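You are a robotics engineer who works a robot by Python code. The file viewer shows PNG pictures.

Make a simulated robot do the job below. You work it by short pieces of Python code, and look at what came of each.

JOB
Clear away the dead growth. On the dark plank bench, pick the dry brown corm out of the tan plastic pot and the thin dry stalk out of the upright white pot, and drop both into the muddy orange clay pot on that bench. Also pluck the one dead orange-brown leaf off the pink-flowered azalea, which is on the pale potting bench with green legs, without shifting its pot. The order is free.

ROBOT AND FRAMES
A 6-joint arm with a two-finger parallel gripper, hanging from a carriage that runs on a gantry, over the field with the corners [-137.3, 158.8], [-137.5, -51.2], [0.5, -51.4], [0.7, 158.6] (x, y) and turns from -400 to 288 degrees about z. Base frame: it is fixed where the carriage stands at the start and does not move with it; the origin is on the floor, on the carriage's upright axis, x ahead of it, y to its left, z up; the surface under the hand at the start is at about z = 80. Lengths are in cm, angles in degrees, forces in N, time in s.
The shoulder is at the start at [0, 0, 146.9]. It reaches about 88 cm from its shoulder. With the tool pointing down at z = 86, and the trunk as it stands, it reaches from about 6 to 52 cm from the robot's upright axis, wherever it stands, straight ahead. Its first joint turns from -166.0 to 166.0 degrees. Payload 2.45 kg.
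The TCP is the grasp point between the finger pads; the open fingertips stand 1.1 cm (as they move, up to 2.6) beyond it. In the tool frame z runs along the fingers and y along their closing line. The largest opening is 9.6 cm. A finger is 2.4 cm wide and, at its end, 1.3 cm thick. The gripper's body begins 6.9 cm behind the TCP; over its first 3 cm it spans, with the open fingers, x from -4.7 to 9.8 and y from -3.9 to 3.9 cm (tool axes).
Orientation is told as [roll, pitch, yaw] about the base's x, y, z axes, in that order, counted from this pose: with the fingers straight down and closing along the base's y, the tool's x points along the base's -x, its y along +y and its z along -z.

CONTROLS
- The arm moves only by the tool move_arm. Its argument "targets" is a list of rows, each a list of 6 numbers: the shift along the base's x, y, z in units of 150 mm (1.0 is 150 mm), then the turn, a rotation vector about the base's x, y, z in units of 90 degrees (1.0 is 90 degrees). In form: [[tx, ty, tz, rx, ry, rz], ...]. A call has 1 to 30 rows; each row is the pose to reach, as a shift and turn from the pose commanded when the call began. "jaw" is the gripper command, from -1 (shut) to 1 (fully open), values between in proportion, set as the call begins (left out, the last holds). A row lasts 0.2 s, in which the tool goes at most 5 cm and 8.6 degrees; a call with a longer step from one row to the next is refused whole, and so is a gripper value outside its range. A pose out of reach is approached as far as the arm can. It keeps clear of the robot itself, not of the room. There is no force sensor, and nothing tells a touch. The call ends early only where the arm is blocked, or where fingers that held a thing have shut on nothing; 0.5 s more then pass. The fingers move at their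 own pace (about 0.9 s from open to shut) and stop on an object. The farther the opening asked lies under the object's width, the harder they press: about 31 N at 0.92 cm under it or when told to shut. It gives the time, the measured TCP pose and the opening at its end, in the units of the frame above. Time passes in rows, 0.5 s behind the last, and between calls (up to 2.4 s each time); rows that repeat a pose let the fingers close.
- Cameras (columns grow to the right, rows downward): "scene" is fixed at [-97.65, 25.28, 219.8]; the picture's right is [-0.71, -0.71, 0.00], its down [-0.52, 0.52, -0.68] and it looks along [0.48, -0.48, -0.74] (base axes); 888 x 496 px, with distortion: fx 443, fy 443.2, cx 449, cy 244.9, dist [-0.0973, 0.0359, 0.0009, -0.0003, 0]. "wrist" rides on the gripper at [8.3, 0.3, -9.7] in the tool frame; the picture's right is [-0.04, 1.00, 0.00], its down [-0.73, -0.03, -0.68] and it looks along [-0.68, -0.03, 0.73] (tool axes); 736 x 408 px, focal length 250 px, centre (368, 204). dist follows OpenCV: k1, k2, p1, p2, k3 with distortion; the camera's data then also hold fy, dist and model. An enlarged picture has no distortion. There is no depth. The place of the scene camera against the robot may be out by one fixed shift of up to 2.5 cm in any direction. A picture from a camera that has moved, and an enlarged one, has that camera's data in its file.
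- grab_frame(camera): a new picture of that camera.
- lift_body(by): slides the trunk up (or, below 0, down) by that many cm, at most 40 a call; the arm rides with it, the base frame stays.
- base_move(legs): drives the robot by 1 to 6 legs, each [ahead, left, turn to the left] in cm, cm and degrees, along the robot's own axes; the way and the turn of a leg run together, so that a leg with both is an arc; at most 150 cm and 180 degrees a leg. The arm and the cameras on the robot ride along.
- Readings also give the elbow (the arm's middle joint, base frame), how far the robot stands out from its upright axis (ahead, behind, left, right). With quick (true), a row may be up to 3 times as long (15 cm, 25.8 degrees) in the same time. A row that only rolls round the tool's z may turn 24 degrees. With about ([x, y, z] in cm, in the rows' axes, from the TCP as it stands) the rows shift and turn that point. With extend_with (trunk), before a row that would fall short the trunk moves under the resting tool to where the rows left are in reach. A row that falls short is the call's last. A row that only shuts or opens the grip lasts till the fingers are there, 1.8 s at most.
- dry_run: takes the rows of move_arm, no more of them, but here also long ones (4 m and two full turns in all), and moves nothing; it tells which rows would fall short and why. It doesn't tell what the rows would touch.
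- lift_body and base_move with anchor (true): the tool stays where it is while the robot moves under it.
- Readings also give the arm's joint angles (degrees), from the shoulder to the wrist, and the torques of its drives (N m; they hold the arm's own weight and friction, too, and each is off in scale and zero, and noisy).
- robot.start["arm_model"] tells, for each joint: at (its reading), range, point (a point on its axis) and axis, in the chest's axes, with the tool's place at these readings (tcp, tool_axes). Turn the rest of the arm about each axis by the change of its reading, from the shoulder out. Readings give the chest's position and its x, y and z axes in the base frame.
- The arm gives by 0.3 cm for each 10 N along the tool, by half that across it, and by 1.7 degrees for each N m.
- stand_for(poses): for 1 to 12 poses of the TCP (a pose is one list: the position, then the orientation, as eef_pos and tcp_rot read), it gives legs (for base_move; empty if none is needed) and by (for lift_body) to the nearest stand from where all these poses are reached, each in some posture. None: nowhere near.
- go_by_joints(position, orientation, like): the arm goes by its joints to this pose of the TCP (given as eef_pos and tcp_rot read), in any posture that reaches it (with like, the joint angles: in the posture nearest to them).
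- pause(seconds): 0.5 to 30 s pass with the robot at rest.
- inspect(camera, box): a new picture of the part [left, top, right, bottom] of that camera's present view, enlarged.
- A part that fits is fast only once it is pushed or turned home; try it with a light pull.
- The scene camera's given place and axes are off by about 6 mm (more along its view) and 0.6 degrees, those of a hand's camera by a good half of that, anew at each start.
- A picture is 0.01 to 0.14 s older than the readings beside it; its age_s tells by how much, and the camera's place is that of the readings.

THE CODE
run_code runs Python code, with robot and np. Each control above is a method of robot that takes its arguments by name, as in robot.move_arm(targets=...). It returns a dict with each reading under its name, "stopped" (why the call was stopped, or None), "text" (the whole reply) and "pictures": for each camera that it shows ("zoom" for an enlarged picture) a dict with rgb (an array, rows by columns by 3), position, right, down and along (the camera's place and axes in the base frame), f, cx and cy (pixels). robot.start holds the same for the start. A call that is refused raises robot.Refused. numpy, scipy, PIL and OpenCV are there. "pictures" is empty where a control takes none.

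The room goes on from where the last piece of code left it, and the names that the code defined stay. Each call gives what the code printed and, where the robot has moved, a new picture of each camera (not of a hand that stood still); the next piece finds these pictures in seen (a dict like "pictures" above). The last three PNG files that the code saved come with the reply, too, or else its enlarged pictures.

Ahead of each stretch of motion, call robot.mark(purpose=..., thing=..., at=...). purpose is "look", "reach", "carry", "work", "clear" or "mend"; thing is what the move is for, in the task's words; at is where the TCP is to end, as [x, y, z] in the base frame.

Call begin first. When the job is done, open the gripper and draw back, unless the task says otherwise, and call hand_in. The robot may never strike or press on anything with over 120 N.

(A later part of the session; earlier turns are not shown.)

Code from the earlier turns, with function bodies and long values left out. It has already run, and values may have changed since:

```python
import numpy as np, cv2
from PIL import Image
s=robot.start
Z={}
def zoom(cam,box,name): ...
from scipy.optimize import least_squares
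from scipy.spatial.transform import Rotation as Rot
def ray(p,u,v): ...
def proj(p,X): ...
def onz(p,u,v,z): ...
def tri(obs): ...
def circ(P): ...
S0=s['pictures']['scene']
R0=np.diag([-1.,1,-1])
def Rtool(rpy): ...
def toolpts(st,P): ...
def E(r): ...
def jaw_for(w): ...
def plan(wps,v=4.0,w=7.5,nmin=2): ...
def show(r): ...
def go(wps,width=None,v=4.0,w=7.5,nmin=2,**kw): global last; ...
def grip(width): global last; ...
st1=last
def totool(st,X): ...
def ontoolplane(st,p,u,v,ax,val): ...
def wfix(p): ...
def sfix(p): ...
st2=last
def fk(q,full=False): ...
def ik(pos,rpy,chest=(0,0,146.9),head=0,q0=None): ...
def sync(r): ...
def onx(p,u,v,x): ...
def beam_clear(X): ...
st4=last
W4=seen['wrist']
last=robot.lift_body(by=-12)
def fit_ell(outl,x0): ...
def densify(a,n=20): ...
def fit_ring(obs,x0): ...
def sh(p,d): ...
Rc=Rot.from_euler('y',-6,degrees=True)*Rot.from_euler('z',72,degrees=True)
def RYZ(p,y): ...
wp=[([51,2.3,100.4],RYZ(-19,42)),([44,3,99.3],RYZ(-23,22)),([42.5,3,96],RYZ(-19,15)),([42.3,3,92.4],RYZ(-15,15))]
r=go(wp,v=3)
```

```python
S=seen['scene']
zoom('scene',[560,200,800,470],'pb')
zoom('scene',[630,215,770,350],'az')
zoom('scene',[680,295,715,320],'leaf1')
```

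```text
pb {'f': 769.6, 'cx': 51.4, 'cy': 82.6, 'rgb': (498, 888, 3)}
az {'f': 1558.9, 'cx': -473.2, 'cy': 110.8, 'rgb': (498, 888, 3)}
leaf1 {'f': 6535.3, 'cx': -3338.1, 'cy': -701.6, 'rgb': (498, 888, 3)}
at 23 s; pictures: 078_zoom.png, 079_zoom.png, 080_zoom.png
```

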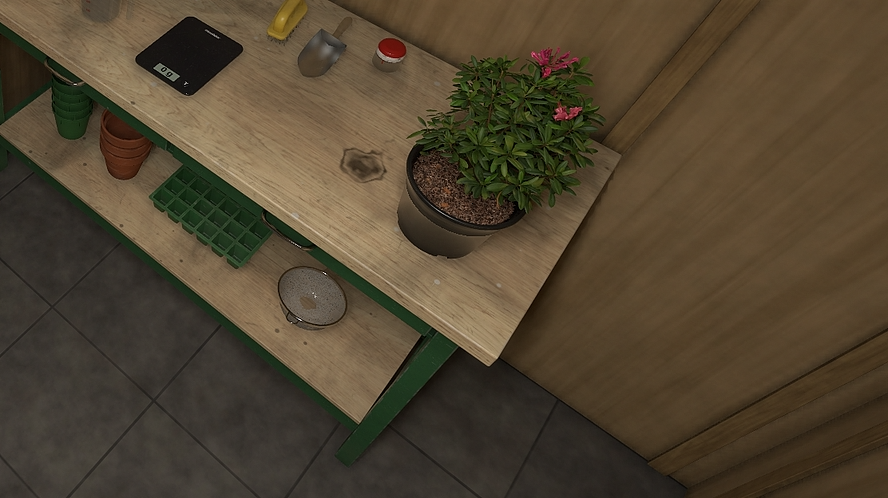

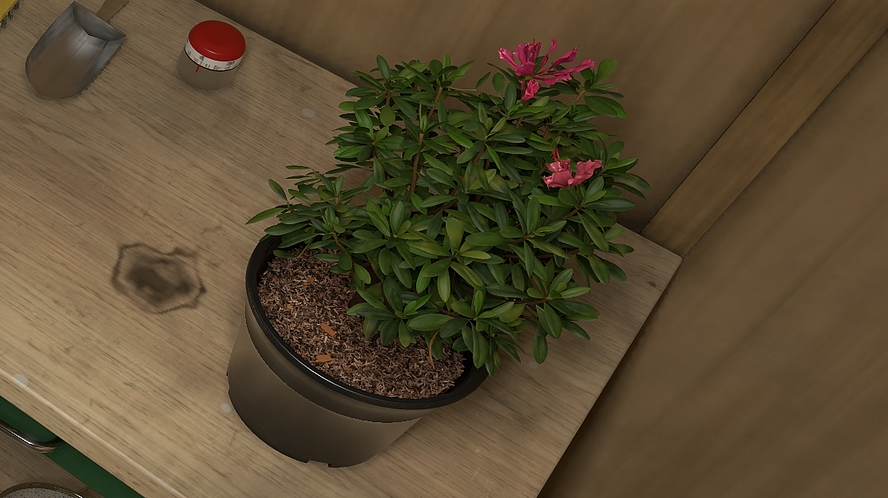

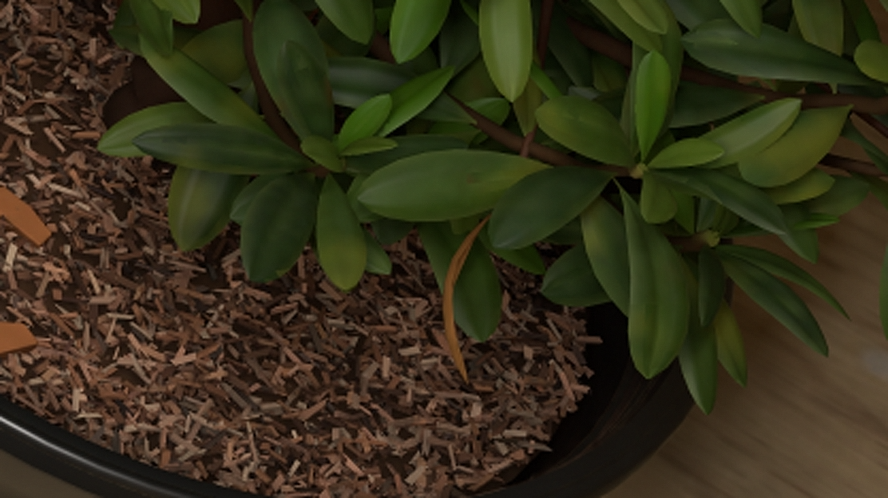

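```python
pb=sfix(Z['pb']);az=sfix(Z['az']);lf=sfix(Z['leaf1'])
print('leg foot',onz(pb,336,455,0),onz(pb,349,466,0),'left leg',onz(sfix(Z['blk']),779,417,0),onz(sfix(Z['blk']),768,408,0))
print('wall foot',onz(pb,500,358,0),onz(pb,647,461,0),onz(pb,690,490,0))
for z in (75,80,85,90):
    print(z,'corners',onz(pb,494,360,z),onz(pb,621,155,z),onz(sfix(Z['blk']),711,168,z))
rim=[(265,238),(247,270),(250,310),(280,355),(330,390),(390,407),(440,405),(475,390),(487,372)]
base=[(227,378),(232,410),(255,440),(290,460),(335,468),(365,460)]
for z in (80,85,90):print('base',z,np.array(circ(np.array([onz(az,u,v,z) for u,v in base]))))
for z in (96,100,104,108):print('rim',z,np.array(circ(np.array([onz(az,u,v,z) for u,v in rim]))))
for z in (104,108,112,116,120):print('leaf',z,onz(lf,467,382,z),onz(lf,449,290,z),onz(lf,488,218,z),onz(lf,532,135,z))
```

```text
leg foot [-105.37  -76.01    0.  ] [-109.27  -76.02    0.  ] left leg [ 28.33 -74.52   0.  ] [ 32.86 -74.43   0.  ]
wall foot [-125.18 -133.34    0.  ] [-165.   -133.36    0.  ] [-175.32 -133.67    0.  ]
75 corners [-115.16  -78.32   75.  ] [-115.11 -147.65   75.  ] [ 50.21 -78.07  75.  ]
80 corners [-114.56  -74.77   80.  ] [-114.51 -141.71   80.  ] [ 45.11 -74.53  80.  ]
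85 corners [-113.96  -71.22   85.  ] [-113.91 -135.78   85.  ] [ 40.   -70.99  85.  ]
90 corners [-113.36  -67.68   90.  ] [-113.31 -129.84   90.  ] [ 34.9  -67.45  90.  ]
base 80 [-93.41 -94.08   7.71   0.07]
base 85 [-93.56 -89.84   7.44   0.07]
base 90 [-93.72 -85.61   7.16   0.07]
rim 96 [-93.32 -94.64  11.18   0.1 ]
rim 100 [-93.46 -90.79  10.82   0.1 ]
rim 104 [-93.6  -86.95  10.46   0.09]
rim 108 [-93.74 -83.11  10.1    0.09]
leaf 104 [-100.68  -85.03  104.  ] [-99.43 -87.02 104.  ] [-99.24 -89.4  104.  ] [-98.99 -92.19 104.  ]
leaf 108 [-100.58  -81.25  108.  ] [-99.37 -83.17 108.  ] [-99.19 -85.47 108.  ] [-98.95 -88.16 108.  ]
leaf 112 [-100.48  -77.47  112.  ] [-99.31 -79.32 112.  ] [-99.13 -81.54 112.  ] [-98.91 -84.14 112.  ]
leaf 116 [-100.37  -73.7   116.  ] [-99.25 -75.48 116.  ] [-99.08 -77.61 116.  ] [-98.86 -80.11 116.  ]
leaf 120 [-100.27  -69.92  120.  ] [-99.2  -71.63 120.  ] [-99.03 -73.68 120.  ] [-98.82 -76.09 120.  ]
at 23 s; pictures: none, as the robot has not moved
```

```python
robot.mark(purpose='clear',thing='orange clay pot',at=[42.3,2.9,104.5])
last=robot.lift_body(by=12);show(last);sync(last)
z=zoom('wrist',[240,0,520,160],'clay1')
Image.fromarray((255*(z['rgb']/255.)**0.55).astype(np.uint8)).save('a.png')
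print(robot.stand_for(poses=[[-100,-77,114,0,-45,-90]])['text'])
```

```text
{'time_s': 25.0, 'eef_pos': [42.29, 2.99, 104.5], 'tcp_rot': [-4.0, -14.6, 15.5], 'gripper_width': 5.58, 'joint angles': [-4.6, 9.0, 0.0, 113.7, -1.2, -107.8, -11.0], 'joint torques': [0.07, 8.28, -1.76, 6.67, 0.12, 0.6, 0.03], 'robot x, y, heading': [-0.17, -0.09, 0.0], 'chest position': [0.06, -0.01, 146.79], 'stopped': None}
clay1 {'f': 638.4, 'cx': 337.4, 'cy': 520.2, 'rgb': (408, 736, 3)}
legs: [[-52.5, -45.0, 0.0]]
by: 0.0
at 25 s; pictures: scene, wrist, a.png
```

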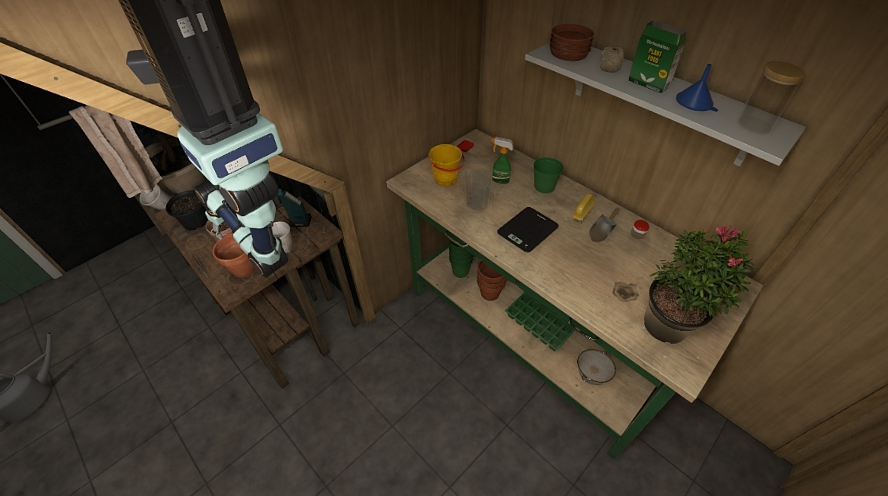

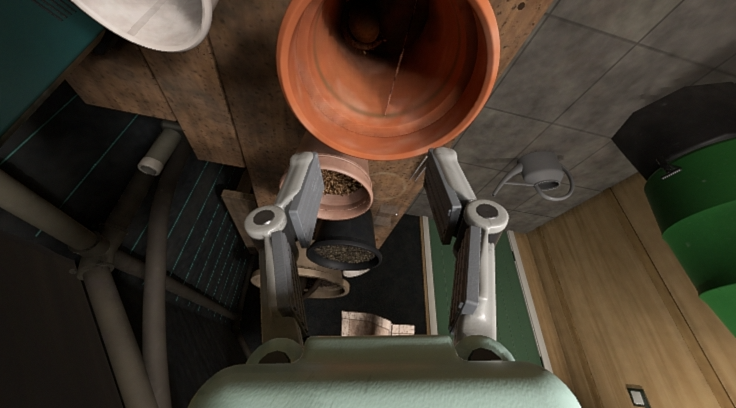

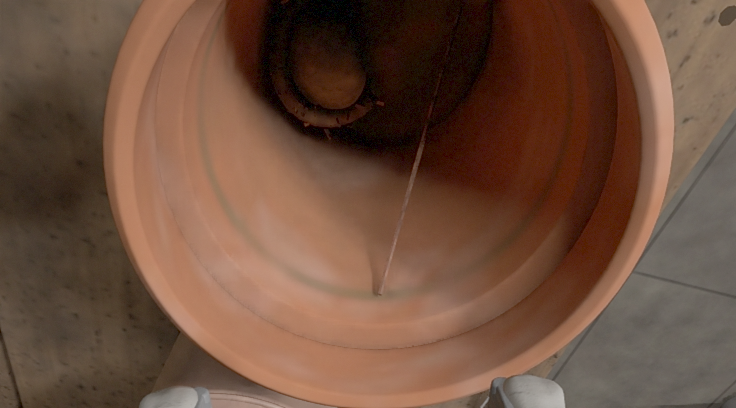

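```python
def leg_to(cur,goal):
    th=np.radians(goal[2]-cur[2]);h=np.radians(cur[2])
    d=np.array([[np.cos(h),np.sin(h)],[-np.sin(h),np.cos(h)]])@(np.array(goal[:2])-np.array(cur[:2]))
    if abs(th)<1e-6:return [float(d[0]),float(d[1]),0.]
    V=np.array([[np.sin(th),-(1-np.cos(th))],[1-np.cos(th),np.sin(th)]])/th
    a=np.linalg.solve(V,d);return [float(a[0]),float(a[1]),float(np.degrees(th))]
def sim_leg(cur,leg,off,n=200):
    p=np.array(cur[:2],float);h=np.radians(cur[2]);out=[]
    for i in range(n):
        h+=np.radians(leg[2])/n/2;R=np.array([[np.cos(h),-np.sin(h)],[np.sin(h),np.cos(h)]]);p=p+R@np.array(leg[:2])/n;h+=np.radians(leg[2])/n/2
        out.append(np.r_[p,np.degrees(h),p+R@off])
    return np.array(out)
L=leg_to([-25,0,0],[-82,-12,-100]);print(L);print(sim_leg([-25,0,0],L,np.array([46,3]))[19::20])
robot.mark(purpose='reach',thing='dead leaf on the azalea',at=[-86.4,-54.2,104.5])
last=robot.base_move(legs=[[-25,0,0],[x/2 for x in L]]);show(last);sync(last)
```

```text
[-31.266420739527785, -58.52891447162655, -100.0]
[[ -28.62   -5.55  -10.     17.22  -10.38]
 [ -33.15  -10.39  -20.     11.16  -23.11]
 [ -38.45  -14.37  -30.      2.98  -34.59]
 [ -44.36  -17.36  -40.     -7.08  -44.47]
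 [ -50.7   -19.29  -50.    -18.69  -52.46]
 [ -57.28  -20.08  -60.    -31.52  -58.31]
 [ -63.9   -19.73  -70.    -45.16  -61.84]
 [ -70.35  -18.22  -80.    -59.22  -62.95]
 [ -76.45  -15.62  -90.    -73.25  -61.61]
 [ -82.    -12.   -100.    -86.83  -57.84]]
{'time_s': 29.1, 'eef_pos': [-19.71, -48.8, 104.42], 'tcp_rot': [-3.9, -14.6, -32.8], 'gripper_width': 5.58, 'joint angles': [-4.6, 9.0, 0.0, 113.8, -1.1, -107.8, -11.0], 'joint torques': [-0.32, 8.04, -1.44, 5.72, 0.12, 0.61, 0.07], 'robot x, y, heading': [-49.99, -19.06, -48.2], 'chest position': [-50.06, -19.21, 146.91], 'stopped': None}
at 29 s; pictures: scene, wrist
```

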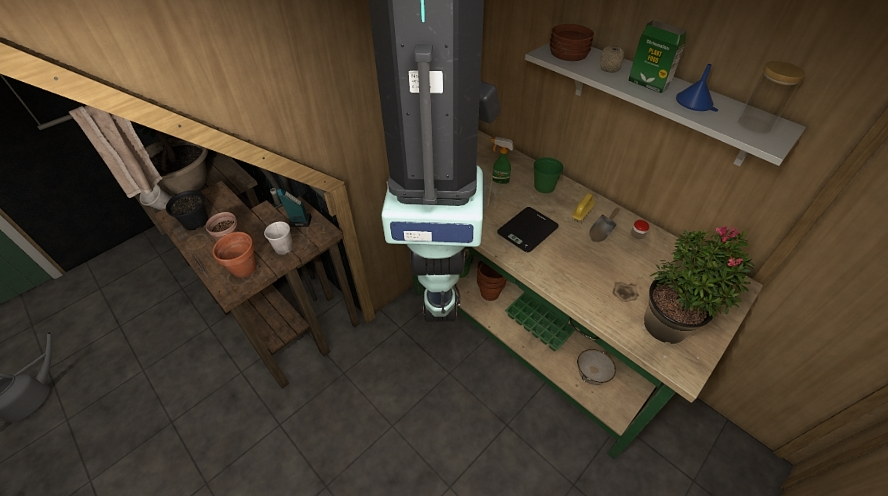

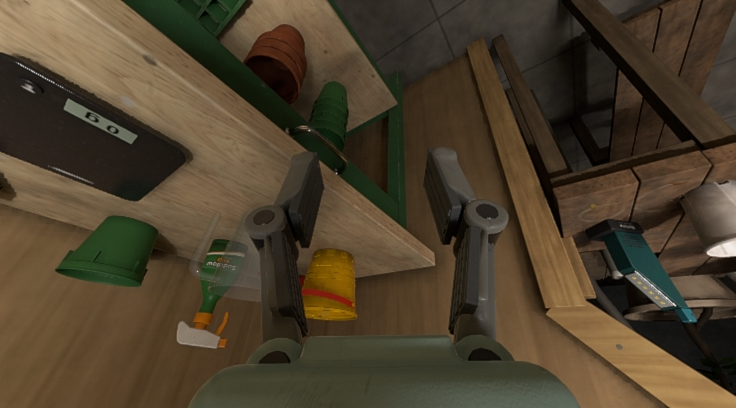

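```python
L=leg_to(last['robot x, y, heading'],[-82,-13,-101]);print(L)
robot.mark(purpose='reach',thing='dead leaf on the azalea',at=[-87.1,-55.1,104.5])
last=robot.base_move(legs=[L]);show(last);sync(last);st9=last
```

```text
[-14.863241001747634, -30.312690409797014, -52.8]
{'time_s': 31.9, 'eef_pos': [-86.26, -55.25, 104.5], 'tcp_rot': [-3.9, -14.7, -85.1], 'gripper_width': 5.58, 'joint angles': [-4.6, 9.0, 0.0, 113.8, -1.1, -107.8, -11.0], 'joint torques': [-1.21, 8.0, -2.09, 5.82, 0.03, 0.66, 0.06], 'robot x, y, heading': [-81.22, -13.3, -100.9], 'chest position': [-81.35, -13.28, 146.73], 'stopped': None}
at 32 s; pictures: scene, wrist
```

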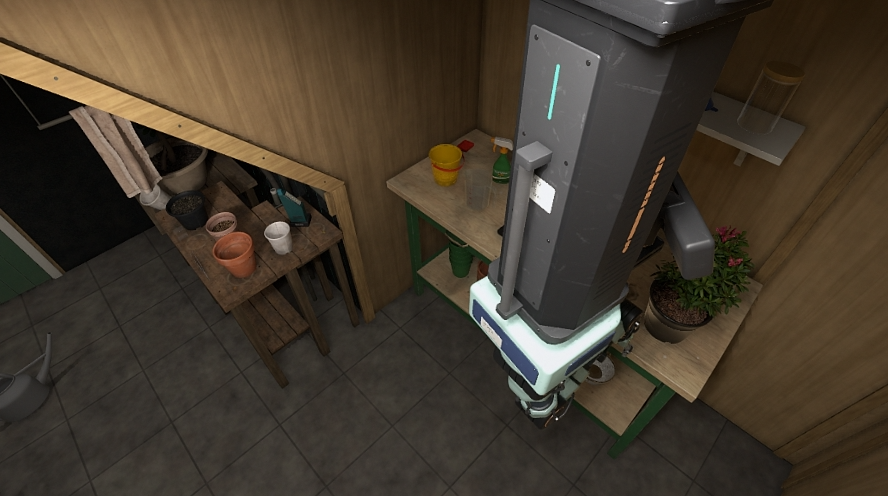

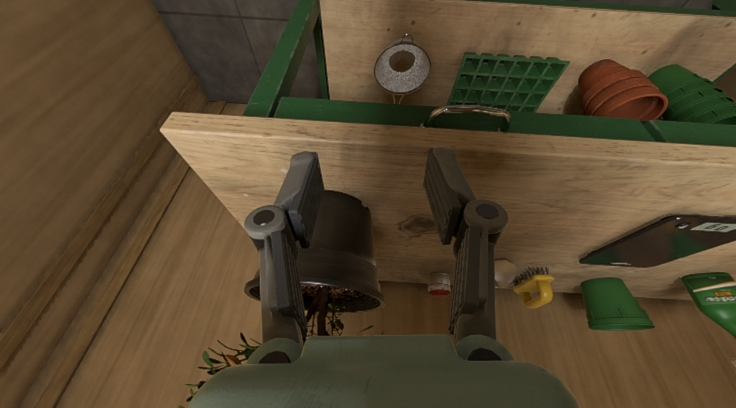

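```python
W9=seen['wrist']
for zz in (108,112,116,120,124): print(zz,proj(wfix(W9),[onz(lf,467,382,zz),onz(lf,488,218,zz)]))
z=zoom('wrist',[170,300,320,400],'w9')
Image.fromarray((255*(z['rgb']/255.)**0.7).astype(np.uint8)).save('a.png')
print('corner',tri([(wfix(W9),160,131),(pb,494,360)]),'stain',tri([(wfix(W9),417,224),(az,152,276)]))
```

```text
108 [[254.84 322.02]
 [274.74 326.71]]
112 [[232.62 357.33]
 [257.68 358.72]]
116 [[199.63 409.74]
 [233.26 404.56]]
120 [[145.53 495.68]
 [195.4  475.62]]
124 [[ 40.58 662.42]
 [128.79 600.62]]
w9 {'f': 1021.5, 'cx': 869.8, 'cy': -391.7, 'rgb': (408, 736, 3)}
corner (array([-113.59,  -67.99,   88.65]), [0.53, 0.53]) stain (array([-75.42, -92.92,  85.52]), [0.6, 0.6])
at 32 s; pictures: a.png
```

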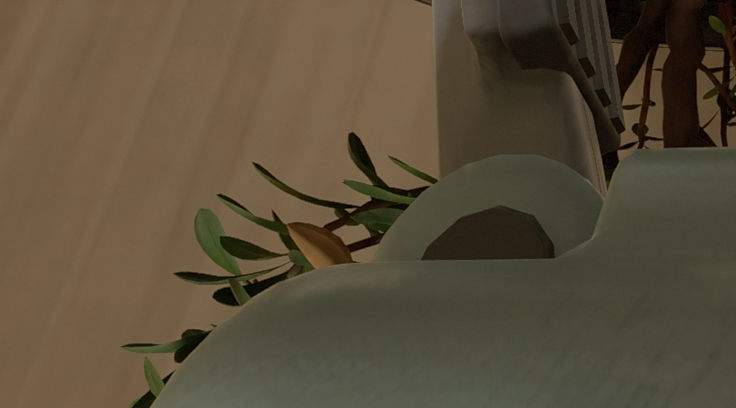

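```python
c9=wfix(Z['w9'])
print(tri([(c9,287,224),(lf,467,382)]),tri([(c9,287,224),(Z['leaf1'],467,382)]))
for a in [(325,250),(335,262)]:
    print(min((tri([(c9,*a),(lf,u,v)]) for u,v in densify(np.array([(467,382),(452,340),(448,300),(456,265),(472,235),(488,218)],float))),key=lambda t:t[1][0]))
ch=last['chest position'];hd=last['robot x, y, heading'][2]
for p,r_ in [([-100,-66,117],[0,-50,-90]),([-100,-78,113],[0,-60,-85]),([-100,-78,113],[0,-80,-85])]: print(ik(p,r_,ch,hd))
```

```text
(array([-100.82,  -77.21,  111.97]), [0.41, 0.41]) (array([-100.63,  -76.45,  111.91]), [0.25, 0.25])
(array([-100.17,  -77.5 ,  112.35]), [0.01, 0.01])
(array([-99.87, -77.61, 112.6 ]), [0.01, 0.01])
(array([ 16.6,  18.7,   0. , 111.7,  20.9, -84.1, -20.8]), 0.0, True)
(array([ 13.1,  28.4,   0. ,  81.1,  30.1, -56.9, -33.1]), 0.0, True)
(array([ 14.7,  22.7,   0. ,  76.6,  58.3, -36.1, -58.5]), 0.0, True)
at 32 s; pictures: none, as the robot has not moved
```

```python
wp=[([-100.6,-68.5,116.2],[0,-62,-87])]
print(robot.dry_run(targets=plan(wp)[0])['text'])
robot.mark(purpose='reach',thing='dead leaf on the azalea',at=wp[0][0])
r=go(wp,width=2.4);st10=last
zoom('wrist',[290,90,460,230],'w10')
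```

```text
every row is in reach
8 rows
{'time_s': 34.0, 'eef_pos': [-100.65, -68.57, 116.33], 'tcp_rot': [-0.1, -61.9, -87.0], 'gripper_width': 2.41, 'joint angles': [18.9, 16.2, 0.0, 105.6, 31.0, -67.4, -29.8], 'joint torques': [-0.91, 9.66, -1.77, 7.44, 0.51, 1.86, 0.06], 'robot x, y, heading': [-81.24, -13.29, -100.9], 'chest position': [-81.37, -13.27, 146.73], 'stopped': None}
w10 {'f': 729.6, 'cx': 347.6, 'cy': 332.2, 'rgb': (408, 736, 3)}
at 34 s; pictures: scene, wrist, 092_zoom.png
```

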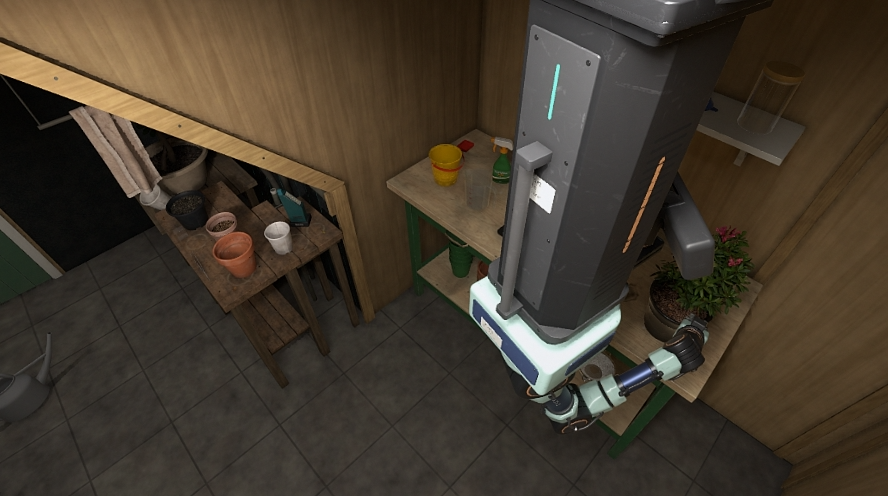

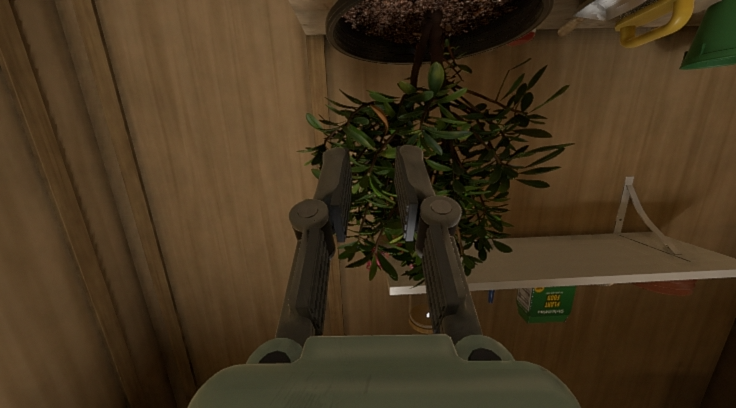

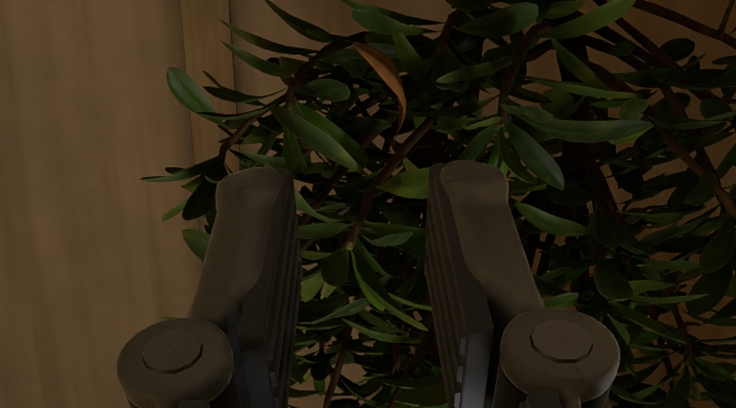

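```python
W10=seen['wrist']
def bright(z,fn,g=0.6,k=1):
    im=Image.fromarray((255*(z['rgb']/255.)**g).astype(np.uint8));im.resize((int(im.width*k),int(im.height*k)),Image.LANCZOS).save(fn)
z=zoom('wrist',[335,88,425,153],'w10b');bright(z,'a.png',0.55,2)
z=zoom('wrist',[290,40,590,290],'w10c');bright(z,'b.png',0.6,2)
```

```text
w10b {'f': 1571.5, 'cx': 292.7, 'cy': 728.1, 'rgb': (408, 736, 3)}
w10c {'f': 408.6, 'cx': 250.5, 'cy': 267.6, 'rgb': (408, 736, 3)}
at 34 s; pictures: a.png, b.png
```

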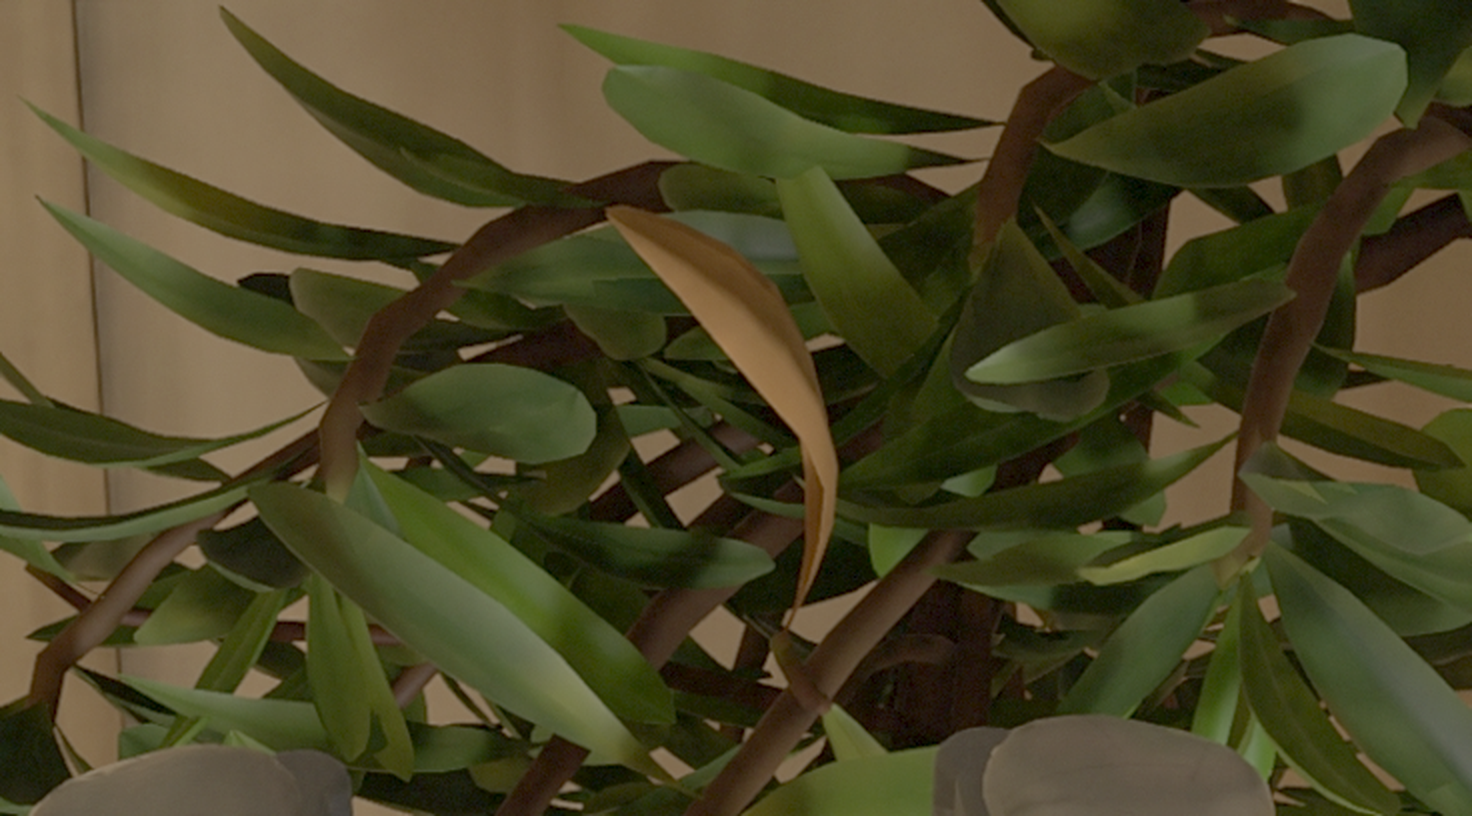

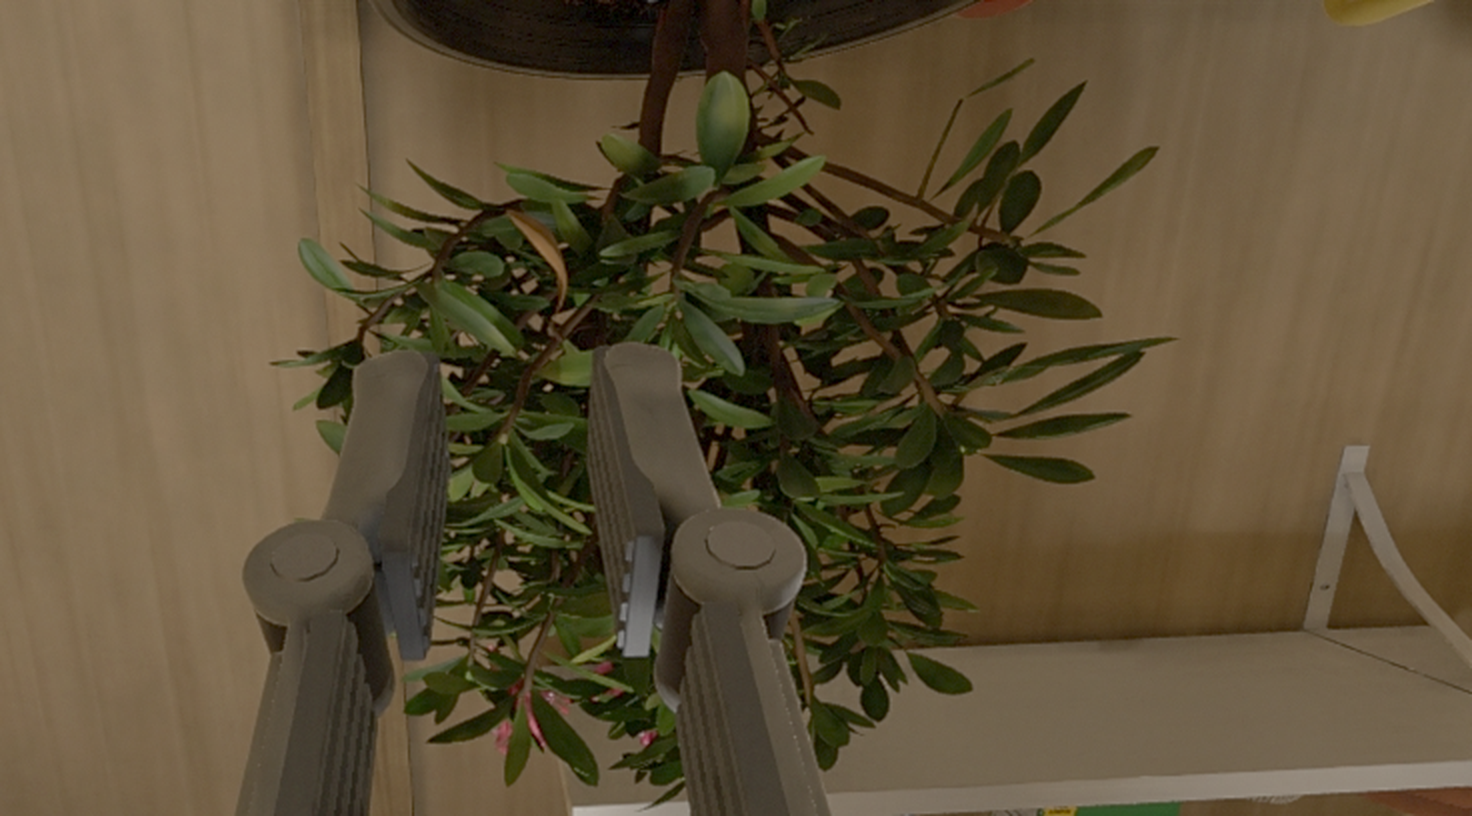

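```python
c10=wfix(Z['w10b'])
print('ww',tri([(c9,287,224),(c10,304,105)]))
ltip,res=tri([(c9,287,224),(c10,304,105),(lf,467,382)]);print(ltip,res)
X,res=tri([(c10,304,105),(lf,467,382)]);print(X,res)
o,d=ray(c10,304,105);ltip=o+d*((ltip-o)@d);print('tip',ltip)
o,d=ray(lf,467,382);lf2=sh(lf,(ltip-o)-d*((ltip-o)@d));print(lf2['position']-Z['leaf1']['position'])
for nm,a,b in [('stem on branch',(412,352),(532,135)),('blade base',(397,305),(488,218)),('neck',(410,255),(468,240)),('mid2',(405,208),(453,275)),('mid',(378,160),(450,320)),('near tip',(340,125),(457,355)),('big green tip',(335,355),(358,197)),('big green base',(180,228),(555,168)),('green2 tip',(335,390),(492,245)),('green2 base',(125,243),(620,170)),('whorl',(165,245),(638,170))]:
    print(nm,tri([(c10,*a),(lf2,*b)]))
```

```text
ww (array([-100.48,  -75.36,  111.53]), [0.31, 0.31])
[-100.72  -77.34  111.55] [0.6, 0.61, 0.47]
[-100.46  -78.56  110.84] [0.04, 0.04]
tip [-100.47  -77.26  111.  ]
[-0.04 -0.16 -0.42]
stem on branch (array([-98.83, -80.75, 114.18]), [0.04, 0.04])
blade base (array([-99.14, -78.93, 113.47]), [0.04, 0.04])
neck (array([-99.02, -78.77, 112.81]), [0.02, 0.02])
mid2 (array([-99.15, -78.33, 112.22]), [0.04, 0.04])
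mid (array([-99.56, -77.82, 111.64]), [0.05, 0.05])
near tip (array([-100.04,  -77.52,  111.22]), [0.03, 0.03])
big green tip (array([-98.63, -77.25, 114.02]), [1.54, 1.54])
big green base (array([-100.91,  -82.22,  112.19]), [1.37, 1.37])
green2 tip (array([-99.79, -77.38, 114.52]), [0.39, 0.39])
green2 base (array([-101.84,  -82.78,  112.4 ]), [1.37, 1.37])
whorl (array([-101.65,  -83.15,  112.39]), [0.93, 0.93])
at 34 s; pictures: none, as the robot has not moved
```

```python
cw=Z['w10b'];cc=Z['w10c'];w9=Z['w9'];l1=Z['leaf1']
tracks={
'tip':[(w9,st9,287,224),(cw,st10,304,105),(l1,None,467,382)],
'stem':[(cw,st10,412,352),(l1,None,532,135)],
'g1':[(w9,st9,252,162),(cw,st10,110,3)],
'g2':[(w9,st9,217,194),(cw,st10,10,49)],
'g3':[(w9,st9,272,210),(cw,st10,19,98)],
'g4':[(w9,st9,388,156),(cw,st10,279,12)],
'g5':[(w9,st9,343,181),(cw,st10,301,44)],
'g6':[(w9,st9,203,208),(cc,st10,152,119)],
'g7':[(w9,st9,120,347),(cc,st10,135,181.5)],
'corner':[(W9,st9,160,131),(Z['pb'],None,494,360)],
'shelf':[(W10,st10,390,294),(S0,None,782,160)],
'shelfb':[(W10,st10,389,287),(S0,None,779,165)],
'stalk':[(Z['w_white'],s,466,59),(Z['w1_f'],st1,336,107),(Z['w2'],st2,375,353),(Z['stalk0'],None,315,169)],
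'bend':[(Z['w_white'],s,465,15),(Z['w1_f'],st1,344,70),(Z['w2'],st2,384,305),(Z['stalk0'],None,327,190)],
'soil':[(Z['corm1'],None,533,305),(Z['w4_corm'],st4,387,168)],
'towel':[(W4,st4,411,293),(Z['blk2'],None,232,341)],
}
def adj(p,st,x,dp=None):
    q=dict(p)
    if st is None: d=x[6:9];R=Rot.from_rotvec(x[9:12],degrees=True).as_matrix()
    else:
        M=Rtool(st['tcp_rot']);d=M@x[:3];rv=M@x[3:6]
        if dp is not None: d=d+dp[:3];rv=rv+dp[3:]
        R=Rot.from_rotvec(rv,degrees=True).as_matrix()
    q['position']=p['position']+d
    for k in('right','down','along'):q[k]=R@p[k]
    return q
names=list(tracks);sts=[]
for t in tracks.values():
    for _,st,_,_ in t:
        if st is not None and not any(st is a for a in sts): sts.append(st)
def si(st): return [i for i,a in enumerate(sts) if a is st][0]
X0=[]
for n in names:
    X,res=tri([(p,u,v) for p,_,u,v in tracks[n]]);print(n,X,res);X0.append(X)
fing=[(Z['w1_f'],st1,288,62,1.2,-1,0),(Z['w1_f'],st1,432,57,1.2,1,0),(Z['w1_f'],st1,299,180,-1.2,-1,0),(Z['w1_f'],st1,426,176,-1.2,1,0)]
def f(x):
    res=[];P=x[12:12+3*len(names)].reshape(-1,3);D=x[12+3*len(names):].reshape(-1,6)
    for n,X in zip(names,P):
        for p,st,u,v in tracks[n]:
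            q=adj(p,st,x,None if st is None else D[si(st)]);res+=list((proj(q,X)[0]-[u,v])/(1.0+p['f']/1000))
    for p,st,u,v,xx,sg,_ in fing:
        res+=list((proj(adj(p,st,x),toolpts(st,[xx,sg*1.12,2.55]))[0]-[u,v])/5)
    return np.r_[res,x[:3]/.25,x[3:6]/.3,x[6:9]/1.2,x[9:12]/.5,(D/[.08,.08,.08,.15,.15,.15]).ravel()]
o=least_squares(f,np.r_[np.zeros(12),np.ravel(X0),np.zeros(6*len(sts))],loss='soft_l1');CAL=o.x[:12]
print(CAL,o.cost);print(dict(zip(names,o.x[12:12+3*len(names)].reshape(-1,3))));print(o.fun[:80].round(1));print(o.x[12+3*len(names):].reshape(-1,6))
```

```text
tip [-100.41  -76.68  111.52] [0.37, 0.5, 0.23]
stem [-98.64 -80.94 114.21] [0.19, 0.19]
g1 [-102.4   -76.96  110.13] [0.34, 0.34]
g2 [-103.69  -77.98  110.68] [0.58, 0.58]
g3 [-104.12  -82.3   110.82] [0.7, 0.7]
g4 [-100.24  -80.77  109.6 ] [0.3, 0.3]
g5 [-100.08  -77.73  110.47] [0.26, 0.26]
g6 [-105.95  -82.06  111.26] [0.29, 0.29]
g7 [-107.78  -83.7   114.94] [0.29, 0.29]
corner [-113.51  -67.81   88.29] [0.16, 0.16]
shelf [ -95.27 -108.13  149.62] [0.18, 0.18]
shelfb [ -95.39 -108.31  147.83] [0.25, 0.25]
stalk [ 45.11 -12.16  90.41] [0.17, 0.21, 0.18, 0.3]
bend [ 44.6  -12.16  89.65] [0.19, 0.24, 0.18, 0.34]
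soil [65.16  0.87 85.84] [0.02, 0.02]
towel [ 91.29  25.18 103.67] [0.15, 0.15]
[-0.33 -0.34  0.52 -0.06 -0.04 -0.08 -0.21 -0.05 -1.13 -0.02 -0.31 -0.25] 30.188114987575904
{'tip': array([-100.5 ,  -76.13,  111.34]), 'stem': array([-98.88, -79.9 , 114.27]), 'g1': array([-102.78,  -77.81,  109.9 ]), 'g2': array([-104.18,  -78.91,  110.23]), 'g3': array([-104.65,  -83.29,  110.28]), 'g4': array([-100.57,  -81.62,  109.39]), 'g5': array([-100.41,  -78.54,  110.3 ]), 'g6': array([-106.32,  -82.9 ,  111.06]), 'g7': array([-108.02,  -84.18,  114.73]), 'corner': array([-113.23,  -67.62,   88.16]), 'shelf': array([ -95.63, -107.47,  148.92]), 'shelfb': array([ -95.77, -107.61,  147.15]), 'stalk': array([ 45.28, -12.55,  90.27]), 'bend': array([ 44.77, -12.56,  89.54]), 'soil': array([60.63,  0.8 , 89.67]), 'towel': array([ 91.05,  24.51, 103.63])}
[  0.3   0.4  -0.1  -0.2  -0.1   0.4  -0.1   0.   -0.3  -0.1  -0.1  -0.7
   0.1   0.3  -0.3  -9.9   0.2   0.7  -0.2 -12.6   0.2   0.8   0.1   0.3
  -0.1  -0.2   0.2   1.6  -0.2  -0.6   0.1   0.4  -0.2  -0.6   0.    0.3
  -0.1  -0.6  -0.1  -0.3   0.3  -0.8   0.2  -0.    0.3   0.1   0.4  -0.
   0.5   0.2   0.1  -0.    0.   -0.   -0.1   0.   -0.   -0.1  -0.4   0.1
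   0.2   0.1   0.3  -0.1   0.3  -0.   -0.1  -0.2   0.   -0.1  -0.3   0.2
  -0.1   0.6  -0.4  -0.4  -0.1  -0.5  -0.2   0.5]
[[ 0.    0.02 -0.03  0.1  -0.06 -0.04]
 [-0.   -0.03  0.04 -0.06  0.06  0.04]
 [ 0.03 -0.07  0.   -0.07 -0.03 -0.  ]
 [-0.01  0.04  0.    0.04  0.01  0.02]
 [-0.02  0.03 -0.01  0.01  0.01  0.02]
 [-0.   -0.01 -0.    0.   -0.   -0.02]]
at 34 s; pictures: none, as the robot has not moved
```

```python
for k in('g2','g3'): X0.pop(names.index(k));names.remove(k)
o=least_squares(f,np.r_[np.zeros(12),np.ravel(X0),np.zeros(6*len(sts))],loss='soft_l1');CAL=o.x[:12]
print(CAL,o.cost,o.x[12:18])
c10=adj(cw,st10,CAL);lf2=adj(l1,None,CAL);c9=adj(w9,st9,CAL)
LP=[]
for nm,a,b in [('stem on branch',(412,352),(532,135)),('blade base',(397,305),(488,218)),('neck',(410,255),(468,240)),('mid2',(405,208),(453,275)),('mid',(378,160),(450,320)),('near tip',(340,125),(457,355)),('tip',(304,105),(467,382)),('low green tip',(301,44),(487,340)),('left whorl',(165,245),(710,238))]:
    X,res=tri([(c10,*a),(lf2,*b)]);LP.append(X);print(nm,X,res,proj(c9,X))
LP=np.array(LP[:7])
print('whorl ww',tri([(c10,165,245),(c9,298,268)]))
for nm,a in [('A',(335,355)),('B',(335,390)),('B0',(125,243)),('C',(297,210))]:
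    oo,d=ray(c10,*a);print(nm,[(y,proj(lf2,oo+d*(y-oo[1])/d[1])[0].round()) for y in(-75,-77,-79,-81,-83)])
```

```text
[-0.34 -0.33  0.51  0.01  0.   -0.1  -0.22 -0.05 -1.09 -0.03 -0.3  -0.24] 8.069735262030177 [-100.51  -76.22  111.33  -98.89  -79.99  114.27]
stem on branch [-98.91 -80.04 114.21] [0.02, 0.02] [[372.34 351.61]]
blade base [-99.21 -78.2  113.54] [0.06, 0.06] [[341.82 324.57]]
neck [-99.1  -78.01 112.92] [0.01, 0.01] [[350.95 296.4 ]]
mid2 [-99.23 -77.54 112.37] [0.01, 0.01] [[345.93 271.  ]]
mid [-99.62 -76.98 111.84] [0.03, 0.03] [[328.93 245.62]]
near tip [-100.08  -76.65  111.45] [0.01, 0.01] [[310.83 226.85]]
tip [-100.5   -76.37  111.25] [0.0, 0.0] [[292.66 216.17]]
low green tip [-100.41  -78.56  110.24] [0.02, 0.02] [[343.96 177.38]]
left whorl [-102.44  -81.74  112.53] [0.01, 0.01] [[293.01 268.87]]
whorl ww (array([-102.47,  -82.12,  112.51]), [0.0, 0.0])
A [(-75, array([489., 336.])), (-77, array([528., 269.])), (-79, array([567., 202.])), (-81, array([605., 136.])), (-83, array([642.,  71.]))]
B [(-75, array([498., 325.])), (-77, array([539., 256.])), (-79, array([578., 188.])), (-81, array([617., 121.])), (-83, array([656.,  55.]))]
B0 [(-75, array([581., 447.])), (-77, array([629., 390.])), (-79, array([677., 334.])), (-81, array([724., 279.])), (-83, array([770., 224.]))]
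C [(-75, array([473., 395.])), (-77, array([511., 333.])), (-79, array([547., 273.])), (-81, array([583., 213.])), (-83, array([619., 155.]))]
at 34 s; pictures: none, as the robot has not moved
```

```python
Rl=E([0,-65,-78]);zt=(Rl.as_matrix()@R0)[:,2]
Rl2=Rot.from_rotvec(zt*np.radians(8))*Rl
if (Rl2.as_matrix()@R0)[2,1]>0: Rl2=Rot.from_rotvec(-zt*np.radians(8))*Rl
M=Rl2.as_matrix()@R0;print(M.T)
tg=np.array([-99.6,-77.1,112.05])-1.4*zt;print(tg,(LP-tg)@M)
wp=[(tg-3.5*zt,Rl2),(tg,Rl2)]
print(robot.dry_run(targets=plan(wp,v=1.8,w=5)[0])['text'])
robot.mark(purpose='reach',thing='dead leaf on the azalea',at=tg.tolist())
r=go(wp,v=1.8,w=5);st11=last
z=zoom('wrist',[300,110,450,250],'w11');bright(z,'a.png',0.55,2)
print(proj(adj(z,st11,CAL),LP)*2)
```

```text
[[-0.22  0.38 -0.9 ]
 [ 0.96  0.26 -0.13]
 [ 0.19 -0.89 -0.42]]
[-99.86 -75.86 112.64] [[-3.21 -0.38  3.22]
 [-1.84 -0.1   1.82]
 [-1.24  0.13  1.93]
 [-0.54  0.2   1.73]
 [ 0.24  0.04  1.38]
 [ 0.81 -0.27  1.16]
 [ 1.2  -0.57  0.93]]
every row is in reach
6 rows
{'time_s': 35.5, 'eef_pos': [-99.85, -75.97, 112.41], 'tcp_rot': [-16.6, -63.8, -59.4], 'gripper_width': 2.41, 'joint angles': [17.0, 25.6, 0.0, 81.3, 43.9, -57.2, -55.0], 'joint torques': [-1.16, 12.97, -1.82, 8.03, 0.85, 1.46, 0.0], 'robot x, y, heading': [-81.24, -13.28, -100.9], 'chest position': [-81.39, -13.24, 146.73], 'stopped': None}
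w11 {'f': 729.6, 'cx': 347.6, 'cy': 273.9, 'rgb': (408, 736, 3)}
[[689.99 542.6 ]
 [712.72 536.68]
 [734.01 483.12]
 [741.14 440.23]
 [722.69 396.45]
 [685.96 359.31]
 [647.48 339.33]]
at 35 s; pictures: scene, wrist, a.png
```

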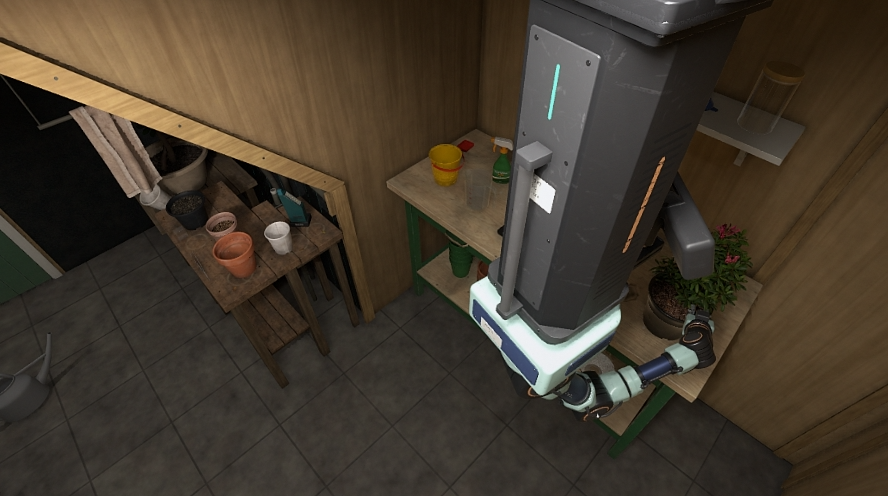

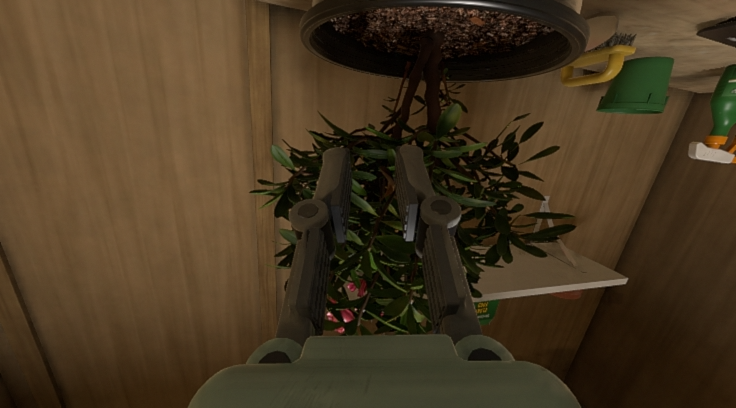

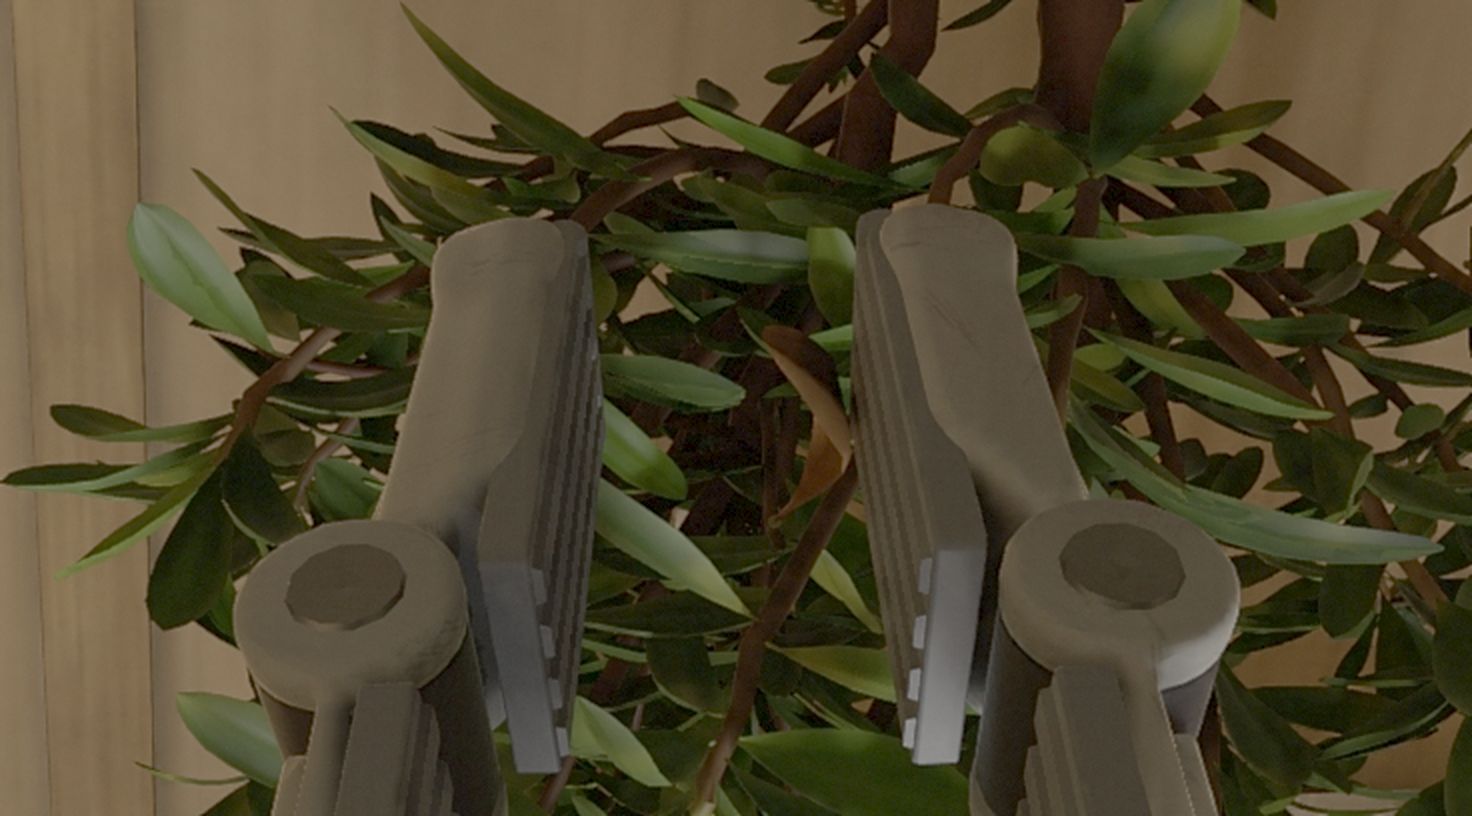

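```python
W11=seen['wrist'];S11=seen['scene']
z=zoom('scene',[630,215,770,350],'az2')
Image.fromarray(np.vstack([Z['az']['rgb'],z['rgb']])).save('a.png')
Image.fromarray(((Z['az']['rgb'].astype(int)+z['rgb'])//2).astype(np.uint8)).resize((1776,996)).save('b.png')
```

```text
az2 {'f': 1558.9, 'cx': -473.2, 'cy': 110.8, 'rgb': (498, 888, 3)}
at 35 s; pictures: a.png, b.png
```

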